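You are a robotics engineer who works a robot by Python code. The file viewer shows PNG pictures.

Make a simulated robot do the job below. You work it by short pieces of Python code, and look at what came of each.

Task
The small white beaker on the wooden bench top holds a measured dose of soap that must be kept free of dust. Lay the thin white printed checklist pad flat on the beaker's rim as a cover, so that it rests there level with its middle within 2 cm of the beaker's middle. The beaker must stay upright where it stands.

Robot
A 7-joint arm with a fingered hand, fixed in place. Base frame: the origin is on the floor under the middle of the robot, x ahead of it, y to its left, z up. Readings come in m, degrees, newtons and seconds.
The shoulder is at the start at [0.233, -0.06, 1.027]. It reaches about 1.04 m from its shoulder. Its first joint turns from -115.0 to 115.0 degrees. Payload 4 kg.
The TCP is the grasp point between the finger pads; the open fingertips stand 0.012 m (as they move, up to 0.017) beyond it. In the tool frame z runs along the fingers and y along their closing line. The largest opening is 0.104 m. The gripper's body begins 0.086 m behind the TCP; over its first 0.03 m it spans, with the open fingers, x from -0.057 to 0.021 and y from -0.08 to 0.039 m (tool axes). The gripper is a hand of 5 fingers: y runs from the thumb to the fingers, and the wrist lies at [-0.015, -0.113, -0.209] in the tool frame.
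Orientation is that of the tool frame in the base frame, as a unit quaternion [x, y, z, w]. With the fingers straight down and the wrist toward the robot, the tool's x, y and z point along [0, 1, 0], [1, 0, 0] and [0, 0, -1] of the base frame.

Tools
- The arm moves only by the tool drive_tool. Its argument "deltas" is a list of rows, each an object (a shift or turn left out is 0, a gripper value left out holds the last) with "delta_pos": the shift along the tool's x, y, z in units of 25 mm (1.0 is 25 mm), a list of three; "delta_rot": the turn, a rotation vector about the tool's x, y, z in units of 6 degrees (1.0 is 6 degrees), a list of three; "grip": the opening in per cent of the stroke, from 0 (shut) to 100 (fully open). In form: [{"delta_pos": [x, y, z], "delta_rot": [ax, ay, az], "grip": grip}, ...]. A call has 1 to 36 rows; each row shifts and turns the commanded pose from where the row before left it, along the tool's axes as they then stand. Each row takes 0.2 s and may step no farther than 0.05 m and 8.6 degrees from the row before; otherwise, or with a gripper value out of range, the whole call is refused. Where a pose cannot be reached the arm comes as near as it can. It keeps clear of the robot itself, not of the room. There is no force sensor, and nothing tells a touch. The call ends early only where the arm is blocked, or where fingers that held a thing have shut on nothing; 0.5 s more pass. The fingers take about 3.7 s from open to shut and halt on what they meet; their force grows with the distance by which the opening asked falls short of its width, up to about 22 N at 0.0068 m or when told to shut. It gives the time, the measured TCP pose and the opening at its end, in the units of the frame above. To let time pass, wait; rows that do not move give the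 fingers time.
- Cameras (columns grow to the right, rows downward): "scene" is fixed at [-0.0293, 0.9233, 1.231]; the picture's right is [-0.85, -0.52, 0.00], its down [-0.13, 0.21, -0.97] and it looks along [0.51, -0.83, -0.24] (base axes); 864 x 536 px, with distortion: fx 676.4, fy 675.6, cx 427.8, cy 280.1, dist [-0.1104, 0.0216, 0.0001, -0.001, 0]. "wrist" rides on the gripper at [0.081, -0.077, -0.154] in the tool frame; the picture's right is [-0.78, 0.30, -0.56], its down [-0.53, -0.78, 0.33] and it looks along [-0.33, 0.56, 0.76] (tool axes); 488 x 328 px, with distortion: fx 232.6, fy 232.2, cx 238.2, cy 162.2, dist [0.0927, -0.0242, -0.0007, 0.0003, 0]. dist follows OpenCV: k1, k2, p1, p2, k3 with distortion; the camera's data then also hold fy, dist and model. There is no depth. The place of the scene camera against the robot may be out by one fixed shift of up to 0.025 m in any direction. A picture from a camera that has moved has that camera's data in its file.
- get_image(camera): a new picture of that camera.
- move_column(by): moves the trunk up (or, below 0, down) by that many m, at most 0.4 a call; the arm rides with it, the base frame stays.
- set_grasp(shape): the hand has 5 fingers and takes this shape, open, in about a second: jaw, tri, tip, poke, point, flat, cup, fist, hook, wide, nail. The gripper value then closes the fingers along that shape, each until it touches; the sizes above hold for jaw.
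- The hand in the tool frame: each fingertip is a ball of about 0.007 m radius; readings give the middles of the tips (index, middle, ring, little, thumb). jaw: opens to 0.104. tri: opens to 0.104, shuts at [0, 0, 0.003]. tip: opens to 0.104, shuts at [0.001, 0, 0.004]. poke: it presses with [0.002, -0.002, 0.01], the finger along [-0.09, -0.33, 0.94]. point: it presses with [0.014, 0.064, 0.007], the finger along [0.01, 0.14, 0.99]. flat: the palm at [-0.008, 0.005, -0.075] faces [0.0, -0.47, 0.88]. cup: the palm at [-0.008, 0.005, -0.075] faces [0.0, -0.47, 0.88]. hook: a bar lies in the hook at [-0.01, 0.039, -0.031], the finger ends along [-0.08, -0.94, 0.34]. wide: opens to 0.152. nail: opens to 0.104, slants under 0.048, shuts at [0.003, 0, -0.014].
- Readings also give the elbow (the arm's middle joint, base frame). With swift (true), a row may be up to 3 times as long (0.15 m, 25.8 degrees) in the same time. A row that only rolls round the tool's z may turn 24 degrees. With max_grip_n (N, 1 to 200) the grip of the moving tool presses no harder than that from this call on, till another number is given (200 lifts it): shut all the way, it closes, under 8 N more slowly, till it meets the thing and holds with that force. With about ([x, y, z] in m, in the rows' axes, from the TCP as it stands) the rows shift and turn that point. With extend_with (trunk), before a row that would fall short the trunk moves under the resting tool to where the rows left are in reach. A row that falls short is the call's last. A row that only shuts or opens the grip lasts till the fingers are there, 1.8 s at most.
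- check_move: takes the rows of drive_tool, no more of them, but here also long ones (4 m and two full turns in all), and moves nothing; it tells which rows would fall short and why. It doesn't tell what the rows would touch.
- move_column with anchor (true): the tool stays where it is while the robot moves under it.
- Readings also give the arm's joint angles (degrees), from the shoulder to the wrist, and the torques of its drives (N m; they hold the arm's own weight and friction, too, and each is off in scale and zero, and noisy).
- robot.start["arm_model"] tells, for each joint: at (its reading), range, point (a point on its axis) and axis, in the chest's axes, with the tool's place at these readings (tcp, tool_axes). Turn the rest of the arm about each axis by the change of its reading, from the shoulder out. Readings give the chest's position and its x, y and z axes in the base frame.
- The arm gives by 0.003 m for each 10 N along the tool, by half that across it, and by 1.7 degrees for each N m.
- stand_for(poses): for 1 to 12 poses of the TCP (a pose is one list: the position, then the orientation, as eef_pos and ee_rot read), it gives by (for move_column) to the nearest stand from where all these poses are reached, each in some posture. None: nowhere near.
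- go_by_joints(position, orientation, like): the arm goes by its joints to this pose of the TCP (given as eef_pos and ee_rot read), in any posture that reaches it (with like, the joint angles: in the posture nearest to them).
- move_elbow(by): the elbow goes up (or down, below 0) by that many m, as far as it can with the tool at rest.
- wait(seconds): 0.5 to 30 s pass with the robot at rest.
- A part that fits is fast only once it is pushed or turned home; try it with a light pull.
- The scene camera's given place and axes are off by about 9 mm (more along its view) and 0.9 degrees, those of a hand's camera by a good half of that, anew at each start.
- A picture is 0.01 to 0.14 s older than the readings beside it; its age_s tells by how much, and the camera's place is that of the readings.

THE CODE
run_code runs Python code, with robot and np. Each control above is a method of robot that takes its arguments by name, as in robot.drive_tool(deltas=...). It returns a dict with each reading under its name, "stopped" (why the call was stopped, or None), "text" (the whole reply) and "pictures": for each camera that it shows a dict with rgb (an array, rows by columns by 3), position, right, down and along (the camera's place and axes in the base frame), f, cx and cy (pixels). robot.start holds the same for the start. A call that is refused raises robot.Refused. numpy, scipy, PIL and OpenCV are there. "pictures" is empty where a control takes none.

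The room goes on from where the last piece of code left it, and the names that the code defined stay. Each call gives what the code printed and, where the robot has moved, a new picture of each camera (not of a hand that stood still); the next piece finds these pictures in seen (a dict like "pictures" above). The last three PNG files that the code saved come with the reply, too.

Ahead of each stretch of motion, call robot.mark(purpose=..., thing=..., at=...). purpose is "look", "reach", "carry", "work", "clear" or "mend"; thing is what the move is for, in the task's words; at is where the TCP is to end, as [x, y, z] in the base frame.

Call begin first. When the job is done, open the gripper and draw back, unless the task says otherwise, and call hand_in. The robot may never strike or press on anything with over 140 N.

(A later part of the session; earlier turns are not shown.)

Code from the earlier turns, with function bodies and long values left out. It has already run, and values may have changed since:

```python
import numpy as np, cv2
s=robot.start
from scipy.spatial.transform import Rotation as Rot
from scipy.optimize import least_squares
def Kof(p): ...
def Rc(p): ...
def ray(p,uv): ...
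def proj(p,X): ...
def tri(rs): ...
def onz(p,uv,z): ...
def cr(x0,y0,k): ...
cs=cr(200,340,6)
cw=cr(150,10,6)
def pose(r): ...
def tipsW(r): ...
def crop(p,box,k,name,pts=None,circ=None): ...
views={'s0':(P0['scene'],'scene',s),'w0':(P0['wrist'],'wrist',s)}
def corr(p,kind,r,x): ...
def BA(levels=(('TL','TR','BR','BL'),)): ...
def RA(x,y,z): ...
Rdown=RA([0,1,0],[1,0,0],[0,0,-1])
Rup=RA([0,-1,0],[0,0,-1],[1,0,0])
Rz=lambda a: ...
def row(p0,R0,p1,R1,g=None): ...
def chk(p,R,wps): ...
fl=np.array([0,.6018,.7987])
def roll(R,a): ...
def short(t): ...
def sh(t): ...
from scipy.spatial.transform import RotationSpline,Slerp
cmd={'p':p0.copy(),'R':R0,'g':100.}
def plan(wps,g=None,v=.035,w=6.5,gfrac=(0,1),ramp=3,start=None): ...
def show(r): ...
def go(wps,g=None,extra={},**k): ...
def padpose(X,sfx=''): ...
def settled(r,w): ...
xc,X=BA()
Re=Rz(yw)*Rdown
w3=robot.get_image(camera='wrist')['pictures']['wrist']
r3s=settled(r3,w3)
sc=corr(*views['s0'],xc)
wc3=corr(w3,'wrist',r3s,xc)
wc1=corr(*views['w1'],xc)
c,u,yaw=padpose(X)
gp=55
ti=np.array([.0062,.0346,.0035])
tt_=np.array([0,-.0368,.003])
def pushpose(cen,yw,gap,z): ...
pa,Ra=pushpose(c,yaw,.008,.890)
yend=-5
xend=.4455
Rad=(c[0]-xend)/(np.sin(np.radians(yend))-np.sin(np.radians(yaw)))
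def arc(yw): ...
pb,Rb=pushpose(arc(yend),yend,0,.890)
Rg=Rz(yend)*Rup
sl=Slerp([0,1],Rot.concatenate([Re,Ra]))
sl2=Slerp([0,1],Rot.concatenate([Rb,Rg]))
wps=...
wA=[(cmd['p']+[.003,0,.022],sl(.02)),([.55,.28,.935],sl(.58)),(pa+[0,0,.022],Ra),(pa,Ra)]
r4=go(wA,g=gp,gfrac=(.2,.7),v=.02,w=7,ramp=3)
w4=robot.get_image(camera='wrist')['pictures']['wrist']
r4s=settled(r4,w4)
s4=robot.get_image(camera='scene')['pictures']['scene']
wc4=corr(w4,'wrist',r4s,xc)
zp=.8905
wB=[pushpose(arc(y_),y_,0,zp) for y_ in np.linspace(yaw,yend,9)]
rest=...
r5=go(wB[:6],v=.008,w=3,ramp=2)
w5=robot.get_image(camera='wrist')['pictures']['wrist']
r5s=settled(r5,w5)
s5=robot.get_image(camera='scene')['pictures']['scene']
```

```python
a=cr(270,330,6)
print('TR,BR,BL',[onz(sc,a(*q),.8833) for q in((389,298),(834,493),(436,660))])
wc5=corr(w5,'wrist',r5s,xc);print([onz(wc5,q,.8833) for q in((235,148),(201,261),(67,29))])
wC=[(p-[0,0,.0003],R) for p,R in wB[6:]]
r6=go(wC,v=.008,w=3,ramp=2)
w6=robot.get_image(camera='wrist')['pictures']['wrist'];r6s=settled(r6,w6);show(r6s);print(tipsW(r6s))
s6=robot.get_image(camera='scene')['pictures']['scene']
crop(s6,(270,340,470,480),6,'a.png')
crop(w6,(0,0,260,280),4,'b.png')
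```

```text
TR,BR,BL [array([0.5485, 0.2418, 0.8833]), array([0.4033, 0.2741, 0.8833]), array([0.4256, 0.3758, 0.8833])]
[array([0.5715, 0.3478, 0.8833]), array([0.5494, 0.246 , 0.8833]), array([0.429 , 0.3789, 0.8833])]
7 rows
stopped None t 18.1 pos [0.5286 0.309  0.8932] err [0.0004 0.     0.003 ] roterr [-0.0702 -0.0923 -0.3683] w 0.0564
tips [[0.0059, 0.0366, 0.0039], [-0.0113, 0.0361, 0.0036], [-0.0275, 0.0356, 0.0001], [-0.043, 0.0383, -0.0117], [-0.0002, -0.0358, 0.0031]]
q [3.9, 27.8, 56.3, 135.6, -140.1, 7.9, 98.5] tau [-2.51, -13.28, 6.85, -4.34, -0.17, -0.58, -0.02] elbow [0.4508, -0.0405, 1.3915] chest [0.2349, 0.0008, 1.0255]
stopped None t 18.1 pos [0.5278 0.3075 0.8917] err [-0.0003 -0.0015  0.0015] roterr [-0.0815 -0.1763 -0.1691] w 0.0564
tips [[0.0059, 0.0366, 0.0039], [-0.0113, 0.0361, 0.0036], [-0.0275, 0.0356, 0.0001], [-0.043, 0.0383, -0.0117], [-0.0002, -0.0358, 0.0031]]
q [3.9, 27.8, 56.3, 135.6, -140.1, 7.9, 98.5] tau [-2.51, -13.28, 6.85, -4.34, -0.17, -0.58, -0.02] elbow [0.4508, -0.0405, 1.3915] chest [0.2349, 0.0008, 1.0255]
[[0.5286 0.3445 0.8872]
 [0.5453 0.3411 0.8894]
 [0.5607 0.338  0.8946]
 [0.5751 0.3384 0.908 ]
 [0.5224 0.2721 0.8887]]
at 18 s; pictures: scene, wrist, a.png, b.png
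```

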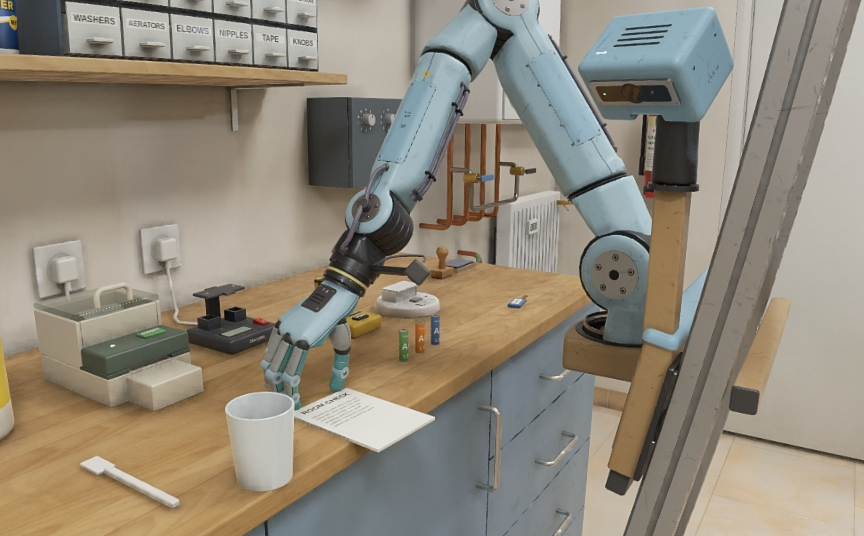

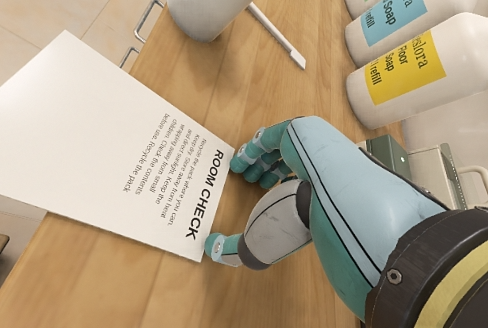

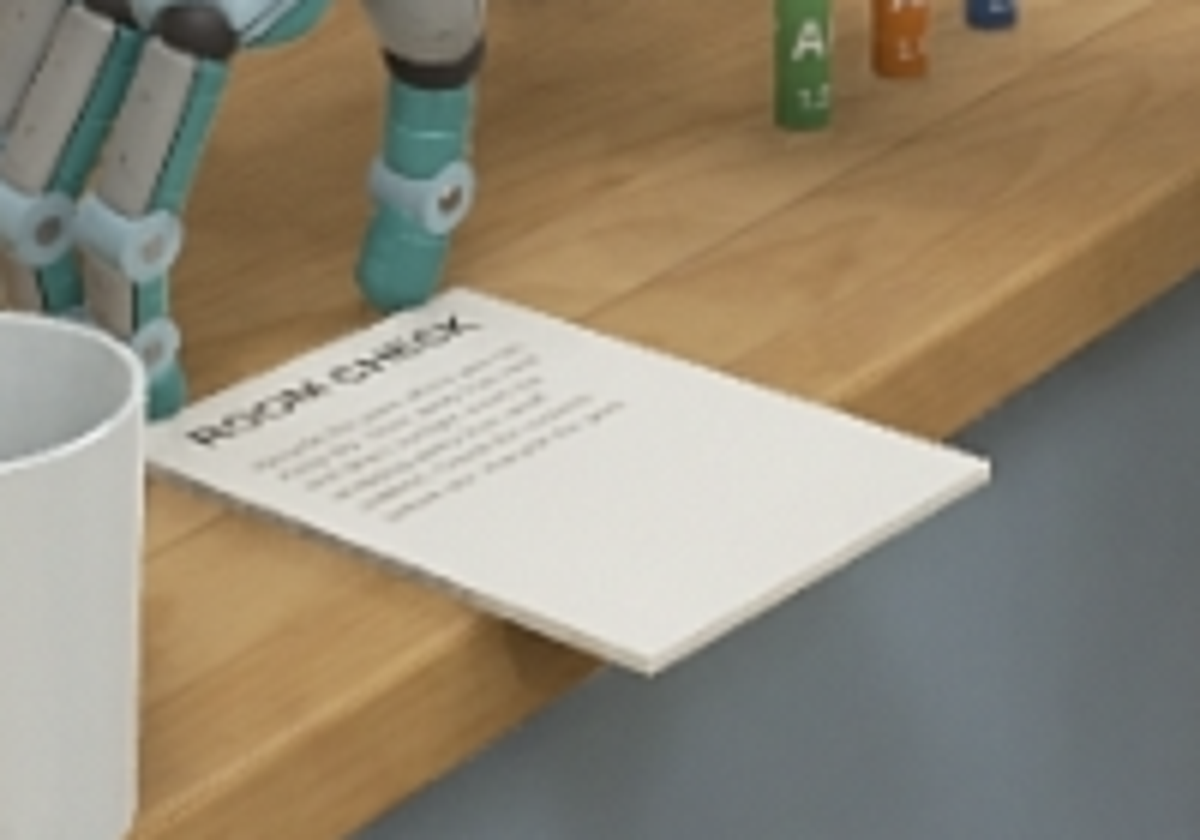

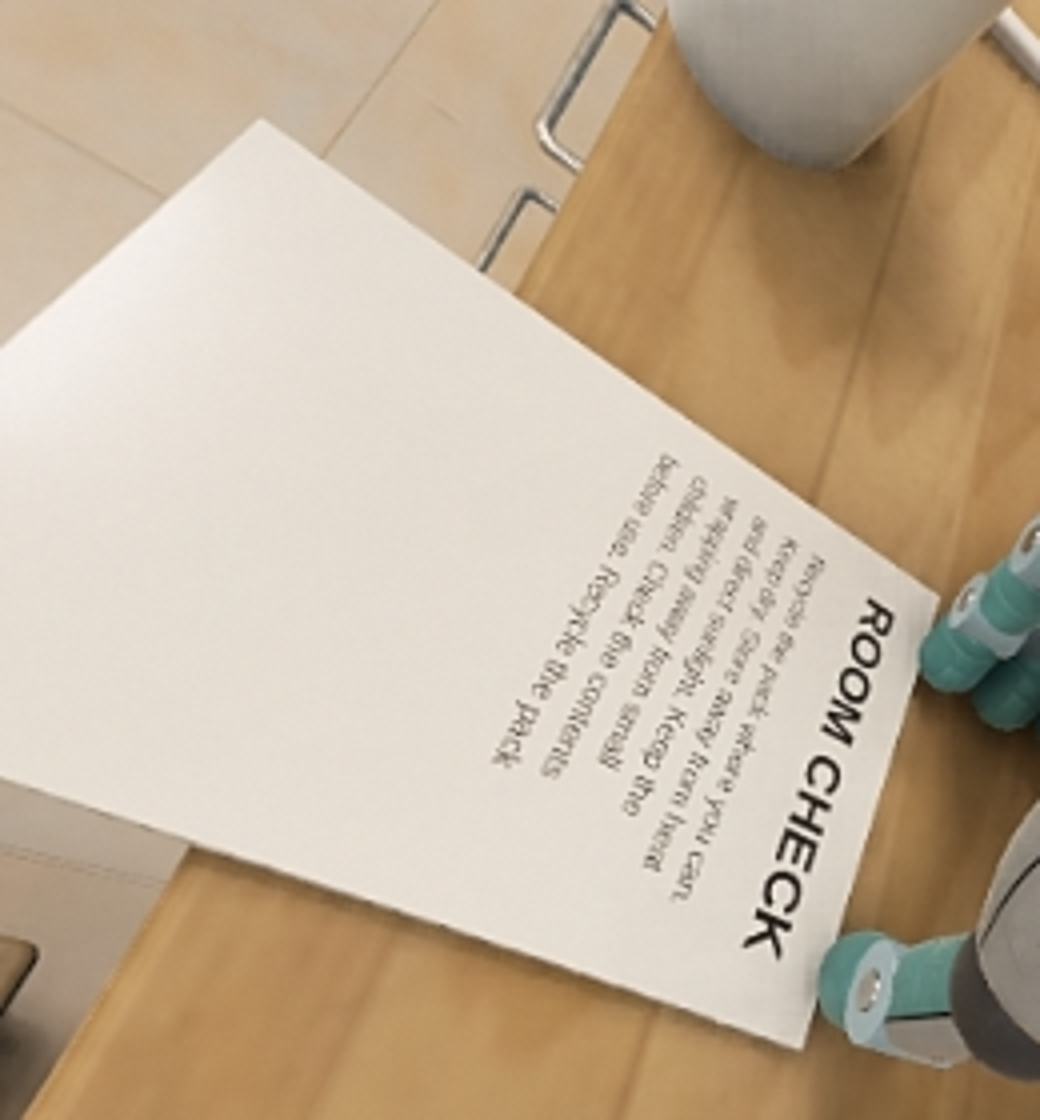

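```python
a=cr(270,340,6);b=cr(0,0,4)
wc6=corr(w6,'wrist',r6s,xc)
Sx=[onz(sc,a(*q),.8833) for q in((456,286),(991,459),(650,659))];print('TR,BR,BL',Sx)
Wx=[onz(wc6,b(*q),.8833) for q in((941,595),(804,1049),(261,117))];print('TL,TR,BL',Wx)
print('edge',[onz(wc6,b(*q),.877) for q in((655,25),(517,292),(188,848),(25,1115))])
o,d=ray(sc,a(650,678));t=np.dot(Sx[2][:2]-o[:2],d[:2])/np.dot(d[:2],d[:2]);print('bottom',o+t*d)
# beaker rim fit
rimS=[cs(*q) for q in((150,420),(165,378),(220,338),(290,316),(370,310),(450,317),(520,337),(557,368),(566,395))]
rimW=[cw(*q) for q in((335,184),(365,173),(410,187),(455,222),(484,265),(493,305))]
wc0=corr(*views['w0'],xc)
def f(x):
    return [np.linalg.norm(onz(cam,q,x[2])[:2]-x[:2])-x[3] for cam,L in((sc,rimS),(wc0,rimW)) for q in L]+\
     [np.linalg.norm(onz(cam,q,x[2])[:2]-x[:2])-x[3]+.0012 for cam,L in((sc,[cs(*q) for q in((185,457),(260,478),(350,480),(440,466),(520,436))]),(wc0,[cw(*q) for q in((328,240),(352,292),(400,335),(450,346))])) for q in L]
o=least_squares(f,[.444,.479,.96,.035]);BK=o.x;print('beaker',BK,np.abs(o.fun).max())
print('base',[np.linalg.norm(onz(wc6,b(*q),.880)[:2]-BK[:2]) for q in((700,120),(760,158),(820,170))],[np.linalg.norm(onz(sc,cs(*q),.880)[:2]-BK[:2]) for q in((260,887),(360,907),(480,882))])
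print('door handle',[ (lambda o,d:o+d*(.405-o[0])/d[0])(*ray(sc,q)) for q in((497,412),(496,488))])
```

```text
TR,BR,BL [array([0.5176, 0.2555, 0.8833]), array([0.3695, 0.2674, 0.8833]), array([0.3778, 0.3728, 0.8833])]
TL,TR,BL [array([0.5256, 0.3609, 0.8833]), array([0.5171, 0.2585, 0.8833]), array([0.3817, 0.3725, 0.8833])]
edge [array([0.4211, 0.462 , 0.877 ]), array([0.4217, 0.3753, 0.877 ]), array([0.4212, 0.2661, 0.877 ]), array([0.4212, 0.2345, 0.877 ])]
bottom [0.3779 0.3728 0.8794]
beaker [0.4448 0.4787 0.9601 0.0345] 0.00287401287164378
base [np.float64(0.03649678446607968), np.float64(0.03313015004586132), np.float64(0.029853219542099203)] [np.float64(0.027721951055613654), np.float64(0.027534183710693275), np.float64(0.027316756455394574)]
door handle [array([0.405 , 0.0214, 0.7822]), array([0.405 , 0.0157, 0.6425])]
at 18 s; pictures: none, as the robot has not moved
```

```python
pc=np.array([.449,.3145,.8813]);pyaw=-4.6
Rg=Rz(pyaw)*Rup;ug=Rz(pyaw).apply([1,0,0]);vg=Rz(pyaw).apply([0,1,0])
pg=pc-ug*(.0735-.017)-vg*.002;pg[2]=.8795
pre=pg-ug*.05
sl2=Slerp([0,1],Rot.concatenate([cmd['R'],Rg]));print(np.degrees((cmd['R'].inv()*Rg).magnitude()))
wD=[(cmd['p']+[.004,0,.025],sl2(.0)),([.47,.31,.955],sl2(.3)),([.385,.317,.965],sl2(.65)),(pre+[0,0,.05],sl2(.93)),(pre,Rg)]
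body=[([.006,.036,.004],.009),([-.011,.036,.004],.009),([-.028,.036,0],.009),([-.043,.038,-.012],.009),([0,-.036,.003],.011),([.012,.05,-.035],.012),([-.01,.056,-.04],.012),([-.048,.04,-.04],.012),([.01,.03,-.07],.016),([-.045,.02,-.07],.016),([.081,-.077,-.154],.035),([-.015,-.113,-.209],.07),([-.015,-.06,-.14],.04)]
def clear(path,pad=True):
    out=[]
    for p,R in path:
        db=dp=dk=9
        for q,r in body:
            w=p+R.apply(q)
            db=min(db,np.hypot(max(.416-w[0],0),max(w[2]-.8795,0))-r)
            l=np.abs(Rz(-pyaw).apply(w-pc))-[.074,.053,.002];dp=min(dp,np.linalg.norm(np.maximum(l,0))-r)
            dk=min(dk,np.hypot(max(np.linalg.norm(w[:2]-BK[:2])-.035,0),max(w[2]-.96,0))-r)
        out.append(np.r_[p,db,dp,dk])
    return np.array(out)
rows,path=plan(wD,g=40,v=.02,w=7.5,ramp=3);print(len(rows));print(clear(path));print(robot.check_move(deltas=rows)['text'])
tail=[(pg,Rg),(pg+[-.005,0,.12],Rg),([.388,.485,1.0],Rg),([.388,.485,.96],Rg),([.32,.49,.96],Rg),([.30,.49,1.05],Rg)]
print(short(chk(cmd['p'],cmd['R'],path+tail)))
```

```text
119.30961501870964
21
[[0.5298 0.309  0.8965 0.003  0.0001 0.0942]
 [0.5319 0.309  0.9094 0.0159 0.0129 0.0953]
 [0.5299 0.309  0.9236 0.0283 0.0246 0.0908]
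 [0.5201 0.3091 0.9342 0.0357 0.0319 0.0819]
 [0.5053 0.3093 0.943  0.0413 0.0375 0.0736]
 [0.4885 0.3096 0.9498 0.0449 0.0411 0.0634]
 [0.4726 0.3099 0.9544 0.0464 0.0426 0.0572]
 [0.4582 0.3105 0.9573 0.0463 0.0425 0.0558]
 [0.4425 0.3116 0.9599 0.0461 0.0423 0.0563]
 [0.4264 0.313  0.962  0.0456 0.0418 0.0528]
 [0.4106 0.3145 0.9637 0.0469 0.0412 0.0549]
 [0.3961 0.3159 0.9647 0.0511 0.0402 0.0618]
 [0.3837 0.3171 0.965  0.0562 0.0388 0.0715]
 [0.3714 0.3183 0.9621 0.059  0.0358 0.0829]
 [0.3592 0.3194 0.9553 0.0615 0.0325 0.0924]
 [0.3492 0.3204 0.9457 0.0635 0.0295 0.1017]
 [0.3434 0.321  0.9346 0.0636 0.0254 0.1088]
 [0.3427 0.321  0.9186 0.0606 0.0207 0.1119]
 [0.3427 0.321  0.899  0.06   0.0242 0.1134]
 [0.3427 0.321  0.886  0.0596 0.0319 0.1143]
 [0.3427 0.321  0.8795 0.0594 0.0327 0.1147]]
would fall short: row 8, 9, 10, 11, 12, 13, 14, 15, 16, 17, 18 (row 8: joint 1, 5 at its end (1 is at the shoulder); short by 0.013 m and 6.0 degrees; another posture of the arm reaches the last pose; with extend_with the robot looks for a place from which the rows are in reach)
fingertips at the last pose, as now bent (base frame): [[0.345, 0.315, 0.844], [0.347, 0.332, 0.844], [0.344, 0.348, 0.844], [0.333, 0.365, 0.842], [0.345, 0.321, 0.916]]
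every row is in reach
at 18 s; pictures: scene, wrist
```

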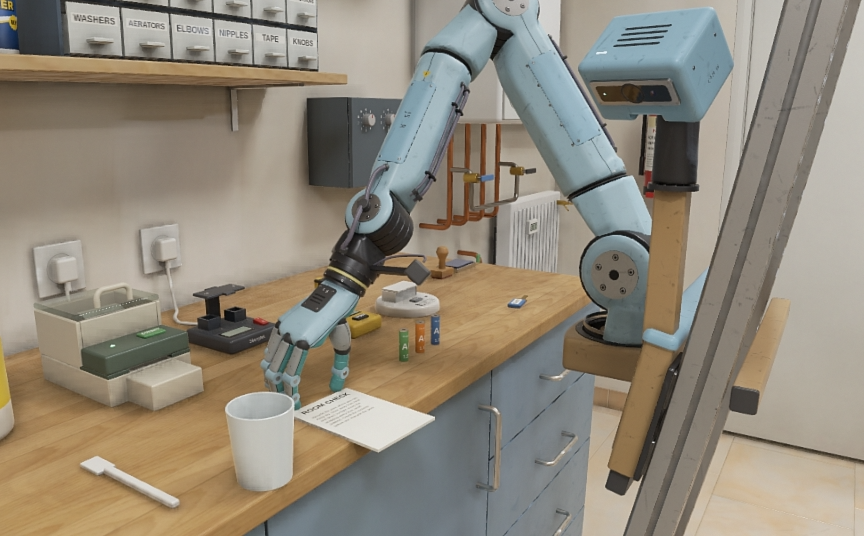

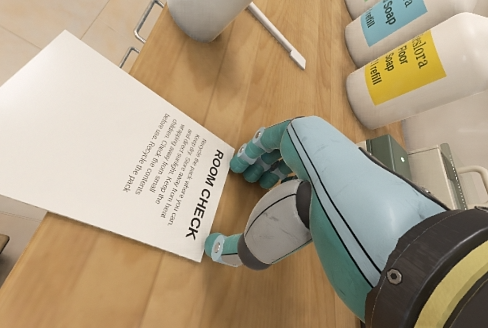

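```python
def frame(az,el): # z along wrist axis
    f=np.array([np.cos(el)*np.cos(az),np.cos(el)*np.sin(az),np.sin(el)]);x=np.array([-np.sin(az),np.cos(az),0]);return RA(x,np.cross(f,x),f)
Ft=RA([1,0,0],np.cross(fl,[1,0,0]),fl)
def aer(R):
    f=R.apply(fl);az=np.arctan2(f[1],f[0]);el=np.arcsin(f[2]/np.linalg.norm(f));return np.array([az,el,(frame(az,el).inv()*R*Ft).as_rotvec()[2]])
def from_aer(v): return frame(v[0],v[1])*Rot.from_rotvec([0,0,v[2]])*Ft.inv()
A0=aer(cmd['R']);A1=aer(Rg);print(np.degrees(A0),np.degrees(A1))
am=s['arm_model']
def fk(q):
    R=Rot.identity();t=np.zeros(3);pts=[]
    for i in range(7):
        P=np.array(am['point'][i]);pts.append(R.apply(P)+t)
        Ri=Rot.from_rotvec(np.array(am['axis'][i])*np.radians(q[i]-am['at'][i]))
        t=t+R.apply(P-Ri.apply(P));R=R*Ri
    ch=np.array(s['chest position'])
    return R.apply(am['tcp'])+t+ch,R*Rot.from_matrix(np.array(am['tool_axes']).T),np.array(pts)+ch
def ik(p,R,q0):
    def f(q):
        a,b,_=fk(q);return np.r_[(a-p)*1000,np.degrees((b*R.inv()).as_rotvec())*5,(q-q0)*.05]
    return least_squares(f,q0).x
res={}
for sgn in(-1,):
    A1[2]=sgn*np.pi
    def O(t,tr=None):
        v=A0+(A1-A0)*np.array([t,t,t if tr is None else tr]);return from_aer(v)
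    wD=[(cmd['p']+[.004,0,.025],O(0)),([.505,.31,.945],O(.16)),([.47,.312,.958],O(.33)),([.43,.315,.966],O(.5)),([.385,.319,.967],O(.68)),([.355,.321,.955],O(.84)),(pre+[0,0,.045],O(.97)),(pre,Rg)]
    rows,path=plan(wD,g=40,v=.025,w=8,ramp=3);print(len(rows));print(clear(path));print(robot.check_move(deltas=rows)['text'])
    print(short(chk(cmd['p'],cmd['R'],path+tail)))
    q=np.array(r6['joint angles'])
    for p,R in path+tail:
        q=ik(np.array(p),R,q);print(np.round(q),fk(q)[2][3])
```

```text
[ 72.7018 -52.5883  -9.9072] [  -4.6     -36.9971 -180.    ]
21
[[0.5302 0.309  0.898  0.0045 0.0016 0.0944]
 [0.5322 0.309  0.914  0.0205 0.0175 0.0955]
 [0.526  0.3092 0.9294 0.0352 0.0314 0.0882]
 [0.5122 0.3097 0.9406 0.045  0.0412 0.0793]
 [0.4995 0.3103 0.9479 0.0504 0.0466 0.0737]
 [0.4868 0.311  0.9531 0.053  0.0492 0.0673]
 [0.4735 0.3118 0.9571 0.0544 0.0506 0.0627]
 [0.4597 0.3127 0.9607 0.055  0.0512 0.061 ]
 [0.4453 0.3138 0.9641 0.0553 0.0515 0.0629]
 [0.4307 0.3149 0.966  0.0542 0.0504 0.0684]
 [0.4155 0.3163 0.9665 0.0518 0.0478 0.0671]
 [0.4    0.3177 0.9669 0.0522 0.0454 0.069 ]
 [0.386  0.3189 0.967  0.0553 0.0432 0.0741]
 [0.3736 0.3199 0.9653 0.0587 0.0395 0.0812]
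 [0.3623 0.3207 0.9604 0.0611 0.035  0.0896]
 [0.3539 0.321  0.9539 0.0625 0.0309 0.0975]
 [0.3468 0.321  0.9427 0.0624 0.0258 0.1055]
 [0.3428 0.321  0.927  0.0605 0.0209 0.1119]
 [0.3427 0.321  0.9037 0.0594 0.0217 0.1136]
 [0.3427 0.321  0.8876 0.0594 0.0307 0.1144]
 [0.3427 0.321  0.8795 0.0594 0.0327 0.1147]]
every row is in reach
fingertips at the last pose, as now bent (base frame): [[0.345, 0.315, 0.844], [0.347, 0.332, 0.844], [0.344, 0.348, 0.844], [0.333, 0.365, 0.842], [0.345, 0.321, 0.916]]
every row is in reach
[   4.   27.   56.  135. -140.    6.   98.] [ 0.4477 -0.042   1.3941]
[   4.   24.   55.  134. -139.    2.   99.] [ 0.4271 -0.0413  1.4052]
[   2.   19.   55.  136. -140.    4.   97.] [ 0.3935 -0.0331  1.42  ]
[  -1.   14.   55.  138. -141.    6.   96.] [ 0.3604 -0.0253  1.4313]
[  -8.   10.   50.  140. -137.    9.   90.] [ 0.3287 -0.0147  1.4388]
[ -17.    8.   46.  141. -125.   13.   76.] [ 0.3068 -0.0073  1.4424]
[ -22.    7.   45.  142. -116.   18.   65.] [ 0.296  -0.0032  1.4436]
[ -27.    7.   46.  142. -107.   25.   53.] [0.2917 0.0023 1.4434]
[ -31.    8.   48.  142. -100.   32.   44.] [0.2925 0.0107 1.442 ]
[-36.  10.  49. 142. -96.  40.  38.] [0.2979 0.024  1.4388]
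[-40.  13.  50. 141. -90.  47.  30.] [0.3059 0.0419 1.4334]
[-45.  16.  51. 139. -87.  55.  24.] [0.3131 0.0637 1.426 ]
[-50.  20.  51. 138. -84.  62.  19.] [0.3178 0.0877 1.4169]
[-53.  23.  51. 136. -81.  67.  12.] [0.3216 0.1109 1.4065]
[-57.  27.  50. 134. -78.  73.   7.] [0.3241 0.1367 1.3933]
[-60.  30.  49. 133. -76.  78.   2.] [0.325  0.1615 1.3787]
[-63.  34.  48. 131. -74.  81.  -3.] [0.3268 0.1856 1.3619]
[-65.  38.  47. 129. -73.  84.  -8.] [0.3283 0.2112 1.3412]
[-66.  42.  45. 129. -74.  85.  -8.] [0.3307 0.2328 1.3205]
[-67.  45.  44. 128. -75.  85.  -7.] [0.3317 0.2458 1.3067]
[-68.  46.  43. 128. -76.  85.  -7.] [0.3321 0.252  1.2997]
[-62.  44.  41. 130. -81.  82.  -9.] [0.3584 0.2339 1.3088]
[-56.  28.  49. 129. -69.  83. -26.] [0.3309 0.1399 1.3898]
[-66.  43.  43.  98. -75.  92. -39.] [0.3373 0.237  1.3141]
[-67.  47.  42.  99. -77.  90. -35.] [0.3402 0.2543 1.294 ]
[-73.  49.  43.  96. -74.  95. -32.] [0.3056 0.2729 1.2828]
[-74.  42.  46.  92. -70. 100. -39.] [0.2926 0.2422 1.3211]
at 18 s; pictures: scene, wrist
```

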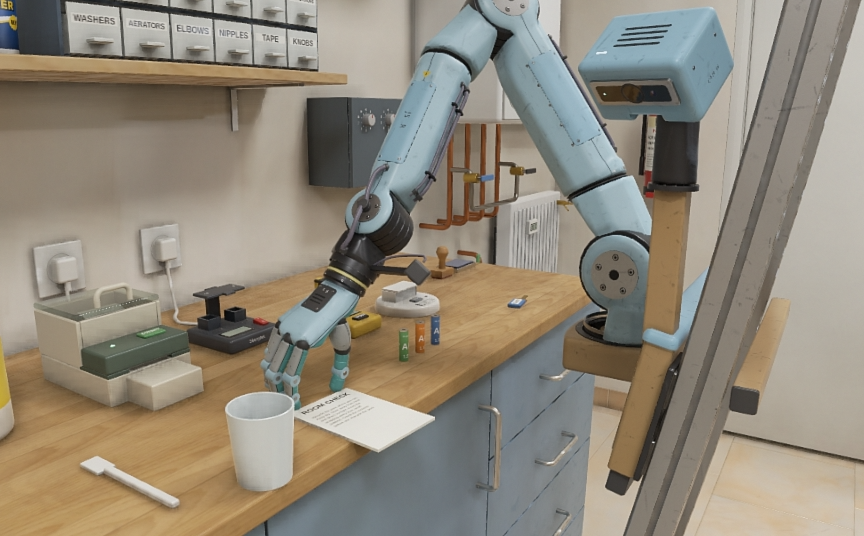

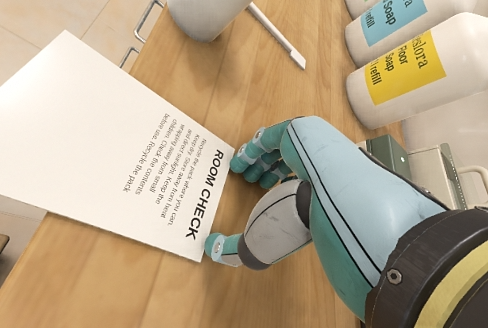

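```python
robot.mark(purpose='reach',thing='checklist pad',at=[float(v) for v in pg])
r7=go(wD,g=36,v=.025,w=8,ramp=3,gfrac=(.2,.9))
w7=robot.get_image(camera='wrist')['pictures']['wrist'];r7s=settled(r7,w7);show(r7s);print(tipsW(r7s))
s7=robot.get_image(camera='scene')['pictures']['scene']
T=tipsW(r7s);d=(T-sc['position'])@sc['along']
crop(s7,(320,350,520,510),6,'a.png',proj(sc,T),.007*sc['f']/d)
```

```text
21 rows
stopped None t 22.8 pos [0.341  0.3214 0.8809] err [-0.0017  0.0004  0.0014] roterr [ 0.1191  0.1099 -0.3293] w 0.0385
tips [[0.0066, 0.026, 0.0038], [-0.0105, 0.0259, 0.0033], [-0.0271, 0.0262, -0.0007], [-0.0419, 0.0284, -0.0121], [-0.0001, -0.0263, 0.0033]]
q [-67.1, 46.3, 44.4, 127.7, -75.7, 86.1, -7.0] tau [-1.84, -20.58, 6.75, -2.62, -0.21, 0.69, 0.05] elbow [0.3352, 0.2515, 1.2984] chest [0.2347, 0.0015, 1.0256]
stopped None t 22.8 pos [0.3401 0.3197 0.8813] err [-0.0025 -0.0013  0.0018] roterr [-0.0294 -0.0668 -0.3086] w 0.0385
tips [[0.0066, 0.026, 0.0038], [-0.0105, 0.0259, 0.0033], [-0.0271, 0.0262, -0.0007], [-0.0419, 0.0284, -0.0121], [-0.0001, -0.0263, 0.0033]]
q [-67.1, 46.3, 44.4, 127.7, -75.7, 86.1, -7.0] tau [-1.84, -20.58, 6.75, -2.62, -0.21, 0.69, 0.05] elbow [0.3352, 0.2515, 1.2984] chest [0.2347, 0.0015, 1.0256]
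[[0.3434 0.3128 0.8553]
 [0.3444 0.3299 0.8554]
 [0.3418 0.3468 0.855 ]
 [0.3317 0.3625 0.8528]
 [0.3434 0.3195 0.9076]]
at 23 s; pictures: scene, wrist, a.png
```

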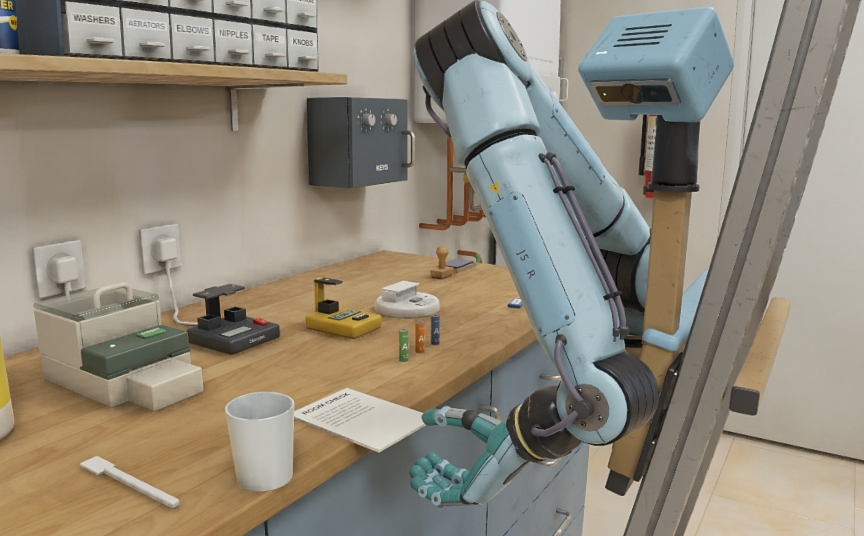

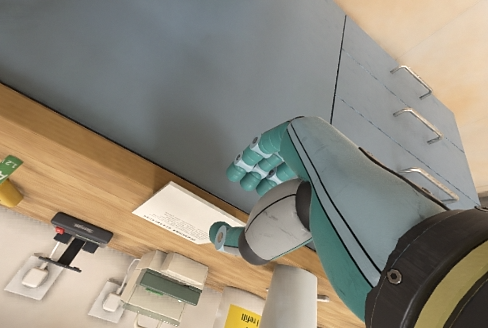

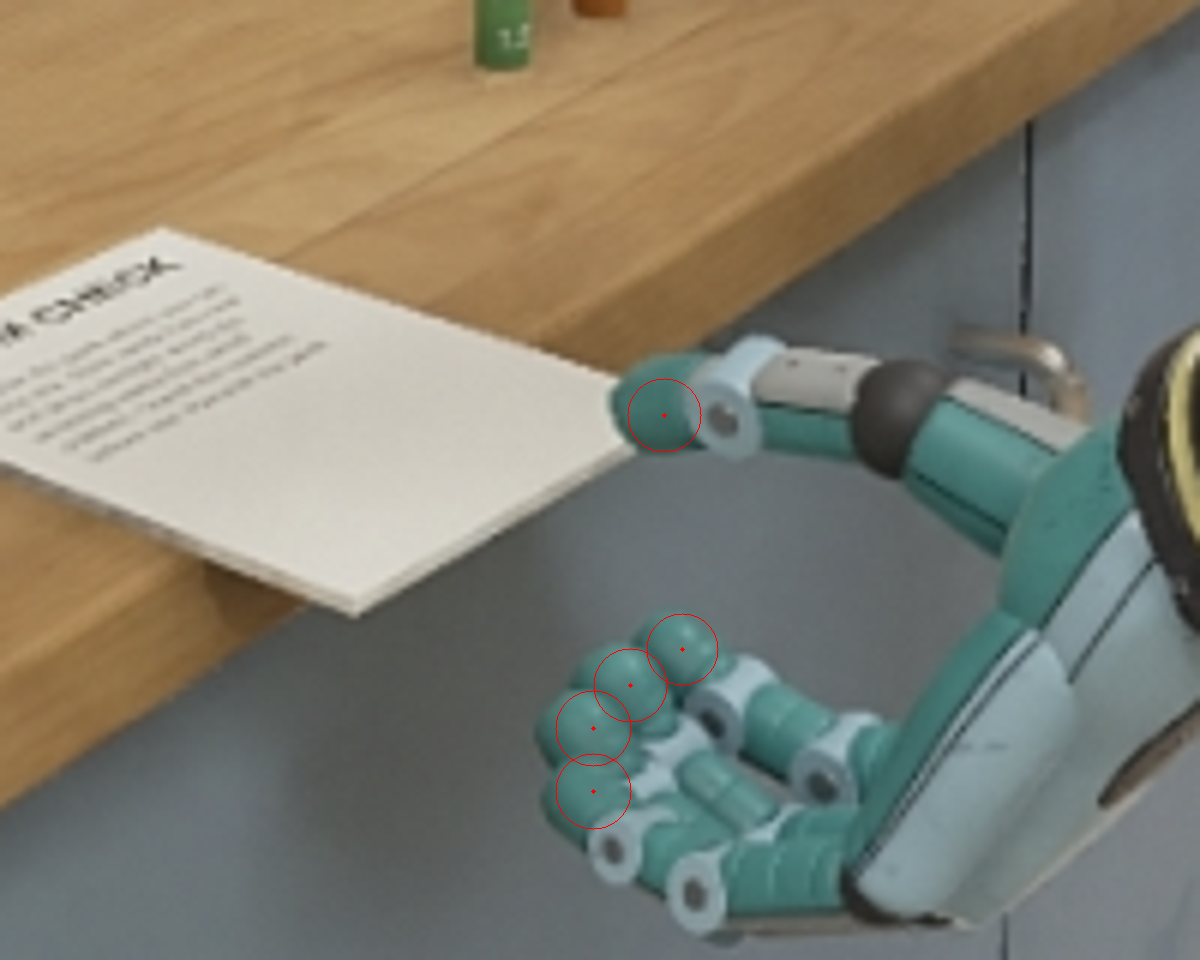

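```python
pg2=pg+ug*.002
rows,path=plan([(pg2,Rg)],g=20,v=.012,ramp=3)
rows+=[{'grip':16},{'grip':12},{'grip':0},{'grip':0}]
print(clear(path)[-1],short(robot.check_move(deltas=rows)['text']))
robot.mark(purpose='reach',thing='checklist pad',at=[float(v) for v in pg2])
r8=robot.drive_tool(deltas=rows);cmd['p'],cmd['R']=path[-1];cmd['g']=0;show(r8)
w8=robot.get_image(camera='wrist')['pictures']['wrist'];r8s=settled(r8,w8);print(tipsW(r8s))
s8=robot.get_image(camera='scene')['pictures']['scene']
crop(s8,(280,350,480,510),6,'a.png')
crop(w8,(90,120,330,300),5,'b.png')
```

```text
[0.3945 0.3169 0.8795 0.0076 0.0212 0.0878] every row is in reach
stopped None t 26.3 pos [0.3937 0.3186 0.8803] err [-0.0008  0.0017  0.0008] roterr [ 0.0046  0.1145 -0.2148] w 0.0079
tips [[0.0072, 0.0076, 0.0035], [-0.0112, 0.0102, 0.002], [-0.0267, 0.0091, -0.0004], [-0.0424, 0.0108, -0.0115], [0.0014, -0.0048, 0.0008]]
q [-60.8, 44.6, 42.7, 129.9, -80.8, 83.1, -9.8] tau [-1.83, -20.94, 6.65, -2.36, -0.32, 0.6, -0.03] elbow [0.3633, 0.2287, 1.3077] chest [0.2347, 0.0015, 1.0255]
[[0.3985 0.3078 0.8735]
 [0.3986 0.3262 0.8709]
 [0.3975 0.3419 0.8719]
 [0.3878 0.3584 0.8702]
 [0.3963 0.3138 0.8859]]
at 26 s; pictures: scene, wrist, a.png, b.png
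```

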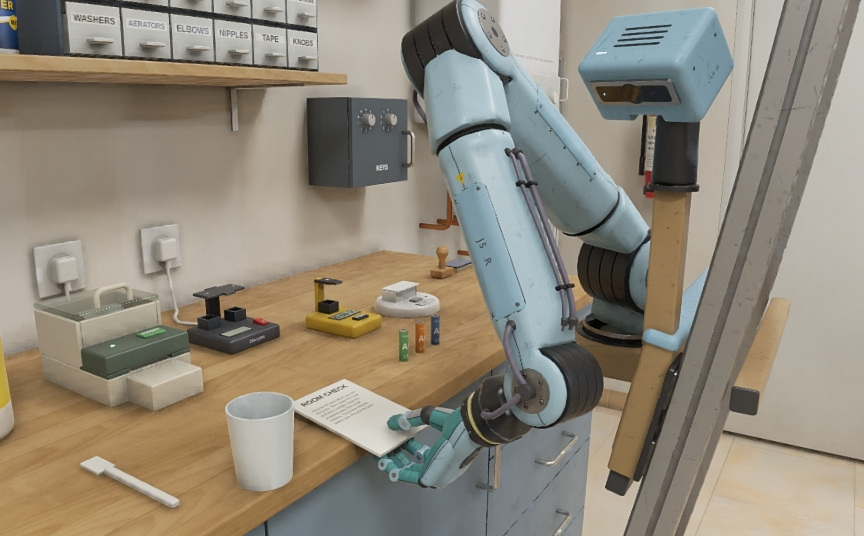

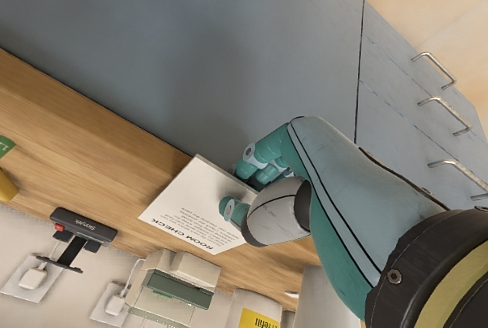

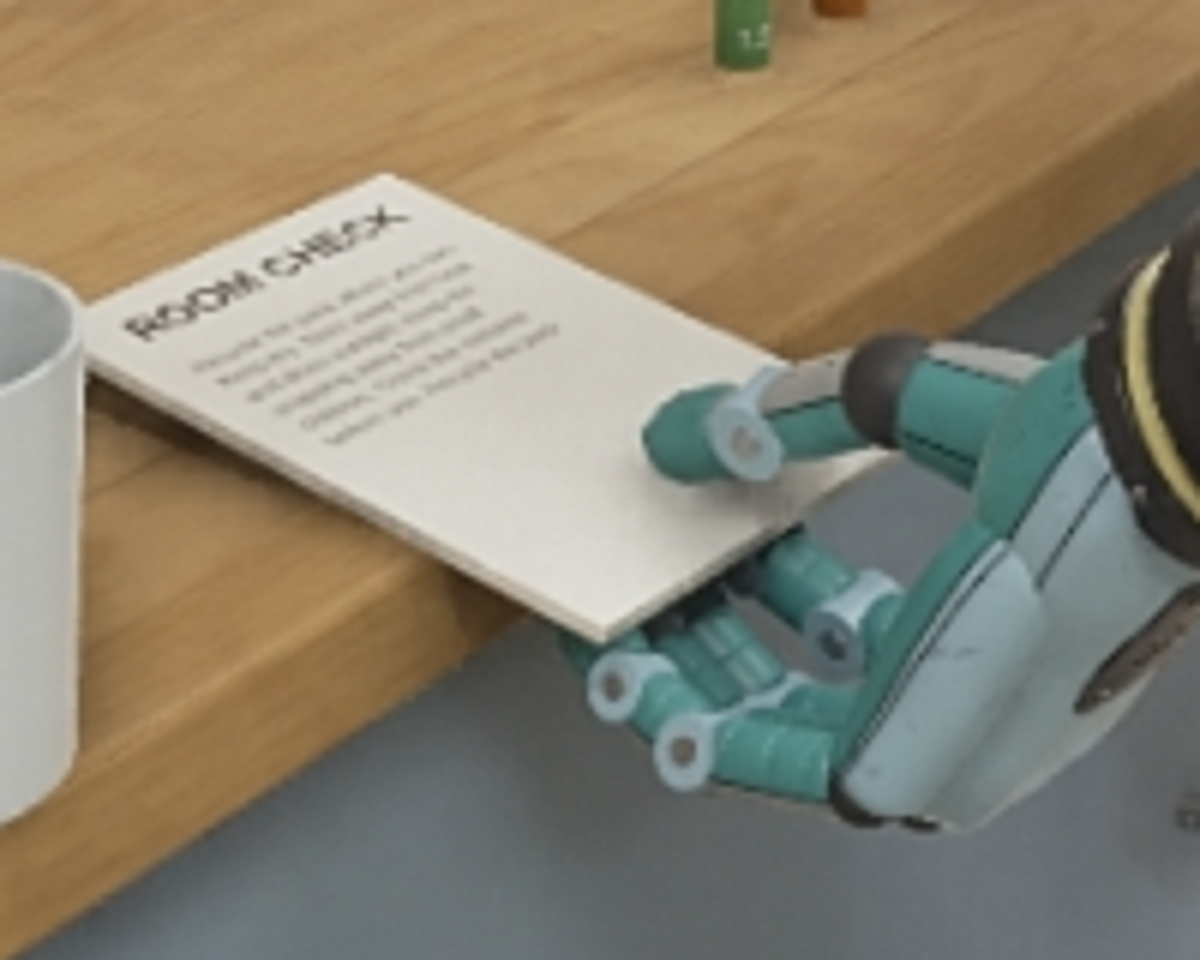

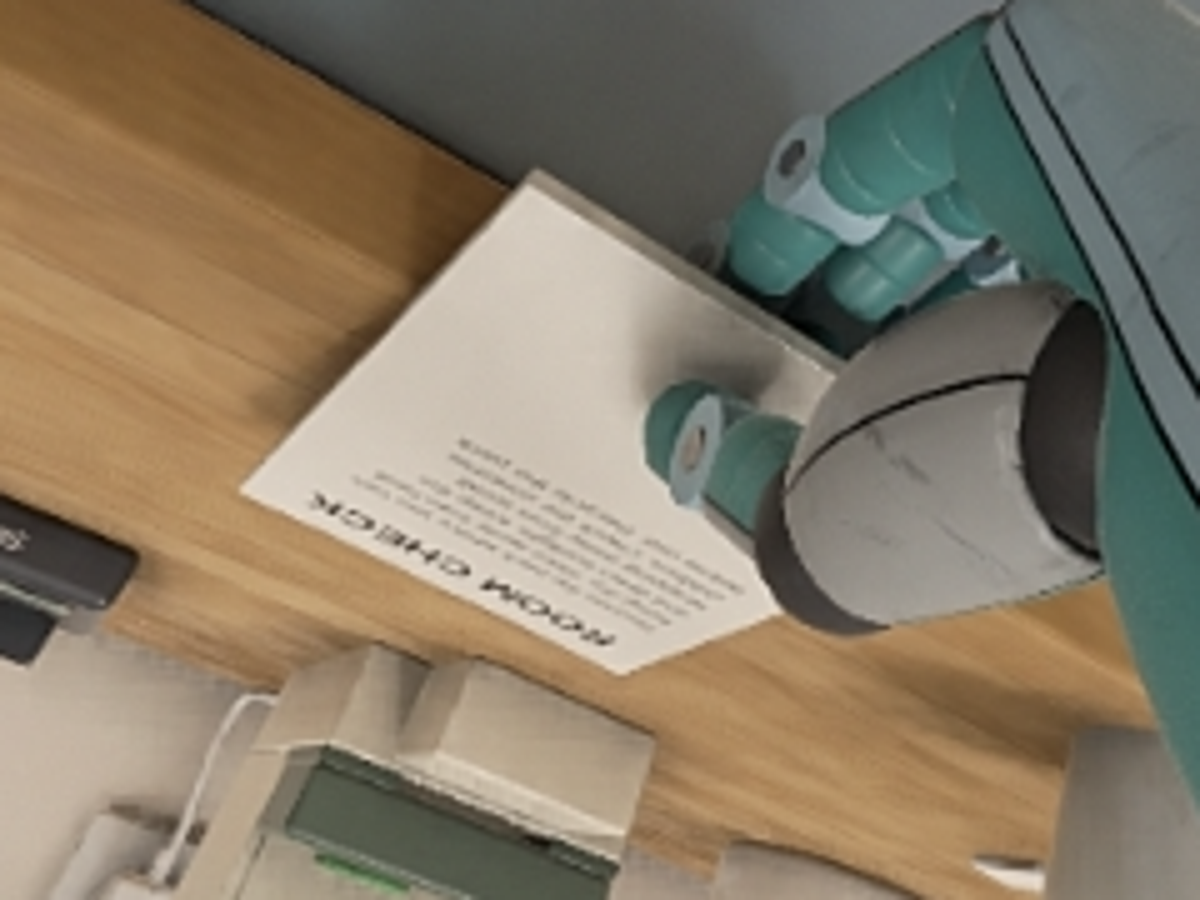

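```python
LOC={'TL':[.0738,.0523,0],'TR':[.0738,-.0523,0],'BR':[-.0738,-.0523,0],'BL':[-.0738,.0523,0]}
def fitpad(ob,c0,yw=-5):
    def f(x):
        R=Rot.from_euler('ZYX',x[3:],degrees=True)
        return np.concatenate([proj(cam,x[:3]+R.apply(LOC[n]))[0]-uv for cam,n,uv in ob])
    o=least_squares(f,np.r_[c0,yw,0,0],x_scale=[.01]*3+[5]*3)
    print('pad top centre',o.x[:3],'yaw,pitch,roll',o.x[3:],'res',np.abs(o.fun).max())
    return o.x[:3],Rot.from_euler('ZYX',o.x[3:],degrees=True)
a=cr(280,350,6);b=cr(90,120,5);wc8=corr(w8,'wrist',r8s,xc)
ob=[(sc,'TR',a(387,172)),(sc,'BL',a(601,629)),(sc,'TL',a(42,328)),(wc8,'BR',b(526,181)),(wc8,'TR',b(240,490)),(wc8,'TL',b(621,675))]
c8,R8=fitpad(ob,pc)
up=cmd['p']+[-.003,.005,.115]
robot.mark(purpose='carry',thing='checklist pad',at=[.388,.483,.962])
r9=go([(up,Rg)],v=.014,ramp=4)
w9=robot.get_image(camera='wrist')['pictures']['wrist'];r9s=settled(r9,w9);print(tipsW(r9s))
s9=robot.get_image(camera='scene')['pictures']['scene']
crop(s9,(270,270,470,430),6,'a.png')
crop(w9,(90,120,330,300),5,'b.png')
```

```text
pad top centre [0.4453 0.3169 0.8878] yaw,pitch,roll [-2.9189 -7.8368  0.5786] res 1.4805292326276458
12 rows
stopped None t 29.1 pos [0.3908 0.3215 0.9964] err [-0.0007 -0.0004  0.0019] roterr [ 0.1237  0.2244 -0.2148] w 0.0043
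tips [[0.0065, 0.0082, 0.0033], [-0.0107, 0.0088, 0.0016], [-0.0281, 0.0085, -0.0002], [-0.0421, 0.0084, -0.0119], [0.0023, -0.0055, 0.0019]]
q [-54.8, 29.1, 50.6, 128.1, -70.3, 83.7, -25.2] tau [-1.66, -17.3, 6.44, -5.5, -0.5, 0.95, -0.1] elbow [0.3386, 0.1442, 1.3895] chest [0.2346, 0.0013, 1.0261]
[[0.3941 0.3129 0.9874]
 [0.3939 0.3302 0.9868]
 [0.3935 0.3477 0.9871]
 [0.383  0.3626 0.9872]
 [0.3931 0.3172 1.0011]]
at 29 s; pictures: scene, wrist, a.png, b.png
```

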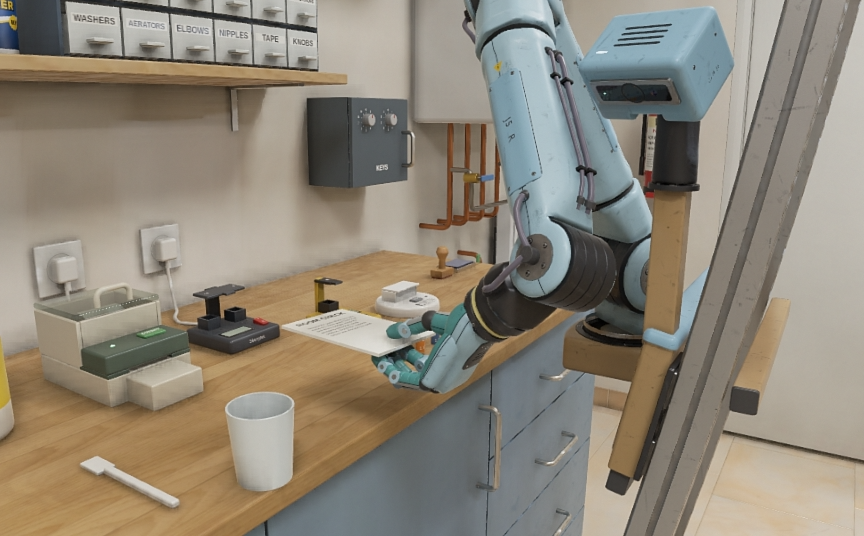

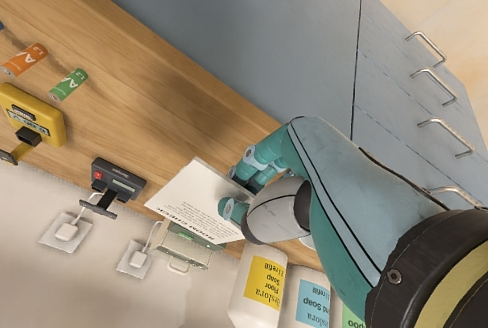

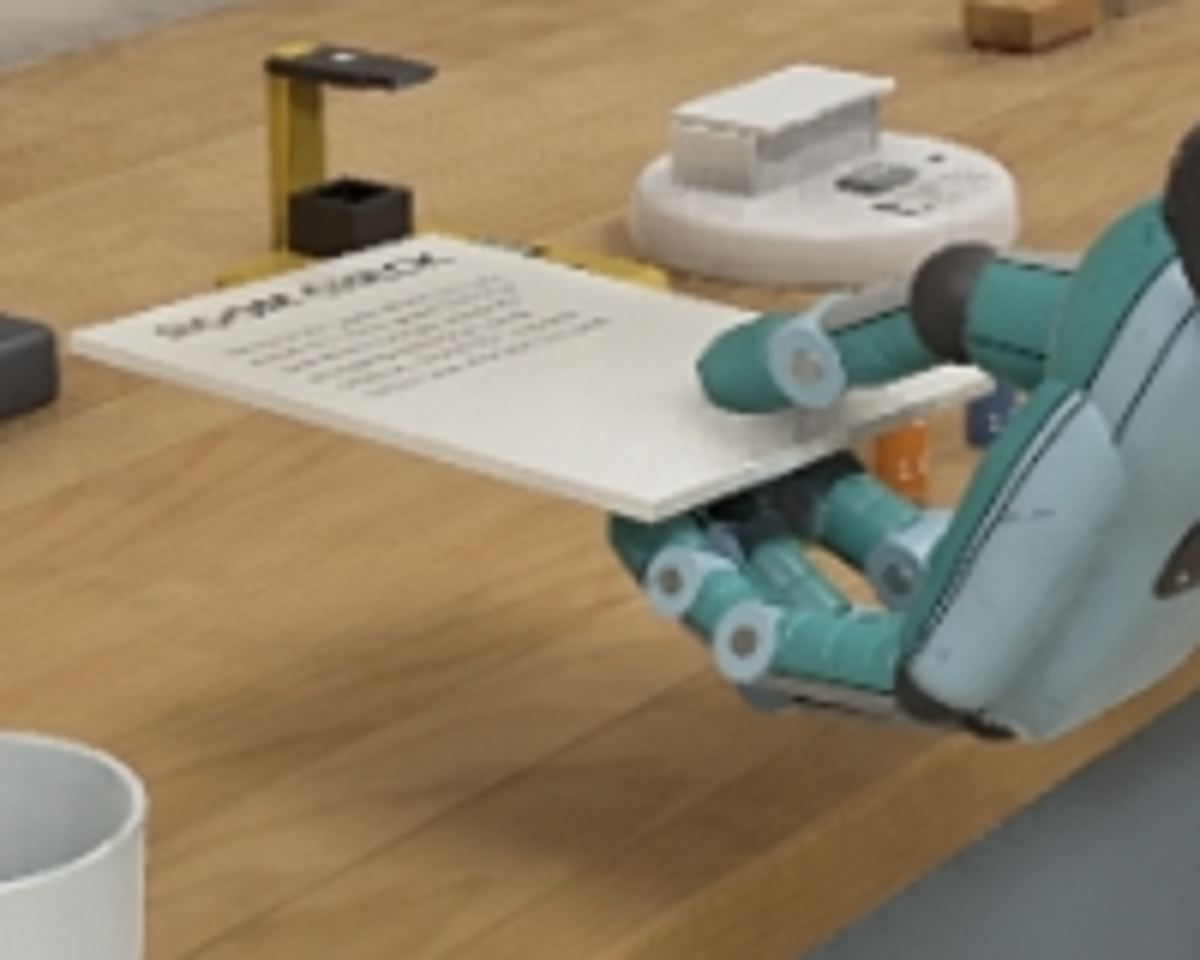

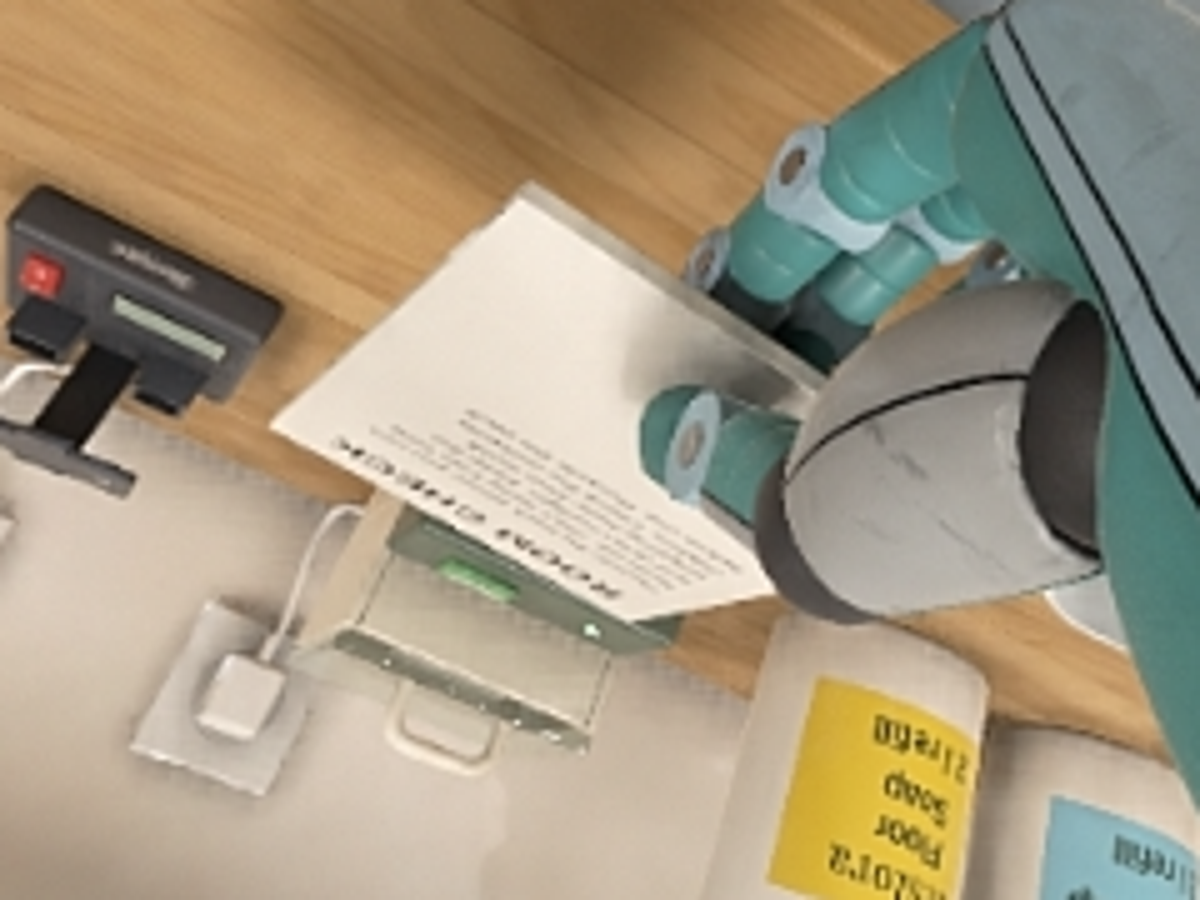

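```python
a=cr(270,270,6);b=cr(90,120,5);wc9=corr(w9,'wrist',r9s,xc)
ob=[(sc,'TR',a(432,231)),(sc,'BL',a(652,501)),(sc,'TL',a(71,334)),(sc,'BR',a(993,370)),(wc9,'BR',b(520,196)),(wc9,'TR',b(270,426)),(wc9,'TL',b(629,622))]
c9,R9=fitpad(ob,c8+[0,0,.1]);fitpad(ob[:4],c9)
p9,Rt9=pose(r9s)
print('pad centre in tool',Rt9.inv().apply(c9-p9))
print('tips from pad centre',np.linalg.norm(tipsW(r9s)[:,:2]-c9[:2],axis=1))
th=np.linspace(0,2*np.pi,40)
ring=lambda r,z:np.c_[BK[0]+r*np.cos(th),BK[1]+r*np.sin(th),np.full(40,z)]
BP=np.r_[ring(BK[3],BK[2]),ring(.0277,.8795)]
crop(w7,(230,230,350,328),8,'a.png',proj(corr(w7,'wrist',r7s,xc),BP))
crop(w6,(140,0,280,70),8,'b.png',proj(wc6,BP))
crop(s9,(210,380,310,500),8,'c.png',proj(sc,BP))
```

```text
pad top centre [0.442  0.3206 0.9974] yaw,pitch,roll [-3.378  -0.6951  2.3161] res 1.2457273237913284
pad top centre [0.4459 0.3156 0.9958] yaw,pitch,roll [-3.2407 -1.2335  2.1611] res 0.04110671605457128
pad centre in tool [-0.0052 -0.0018  0.0503]
tips from pad centre [0.0485 0.0491 0.0555 0.0724 0.049 ]
at 29 s; pictures: a.png, b.png, c.png
```

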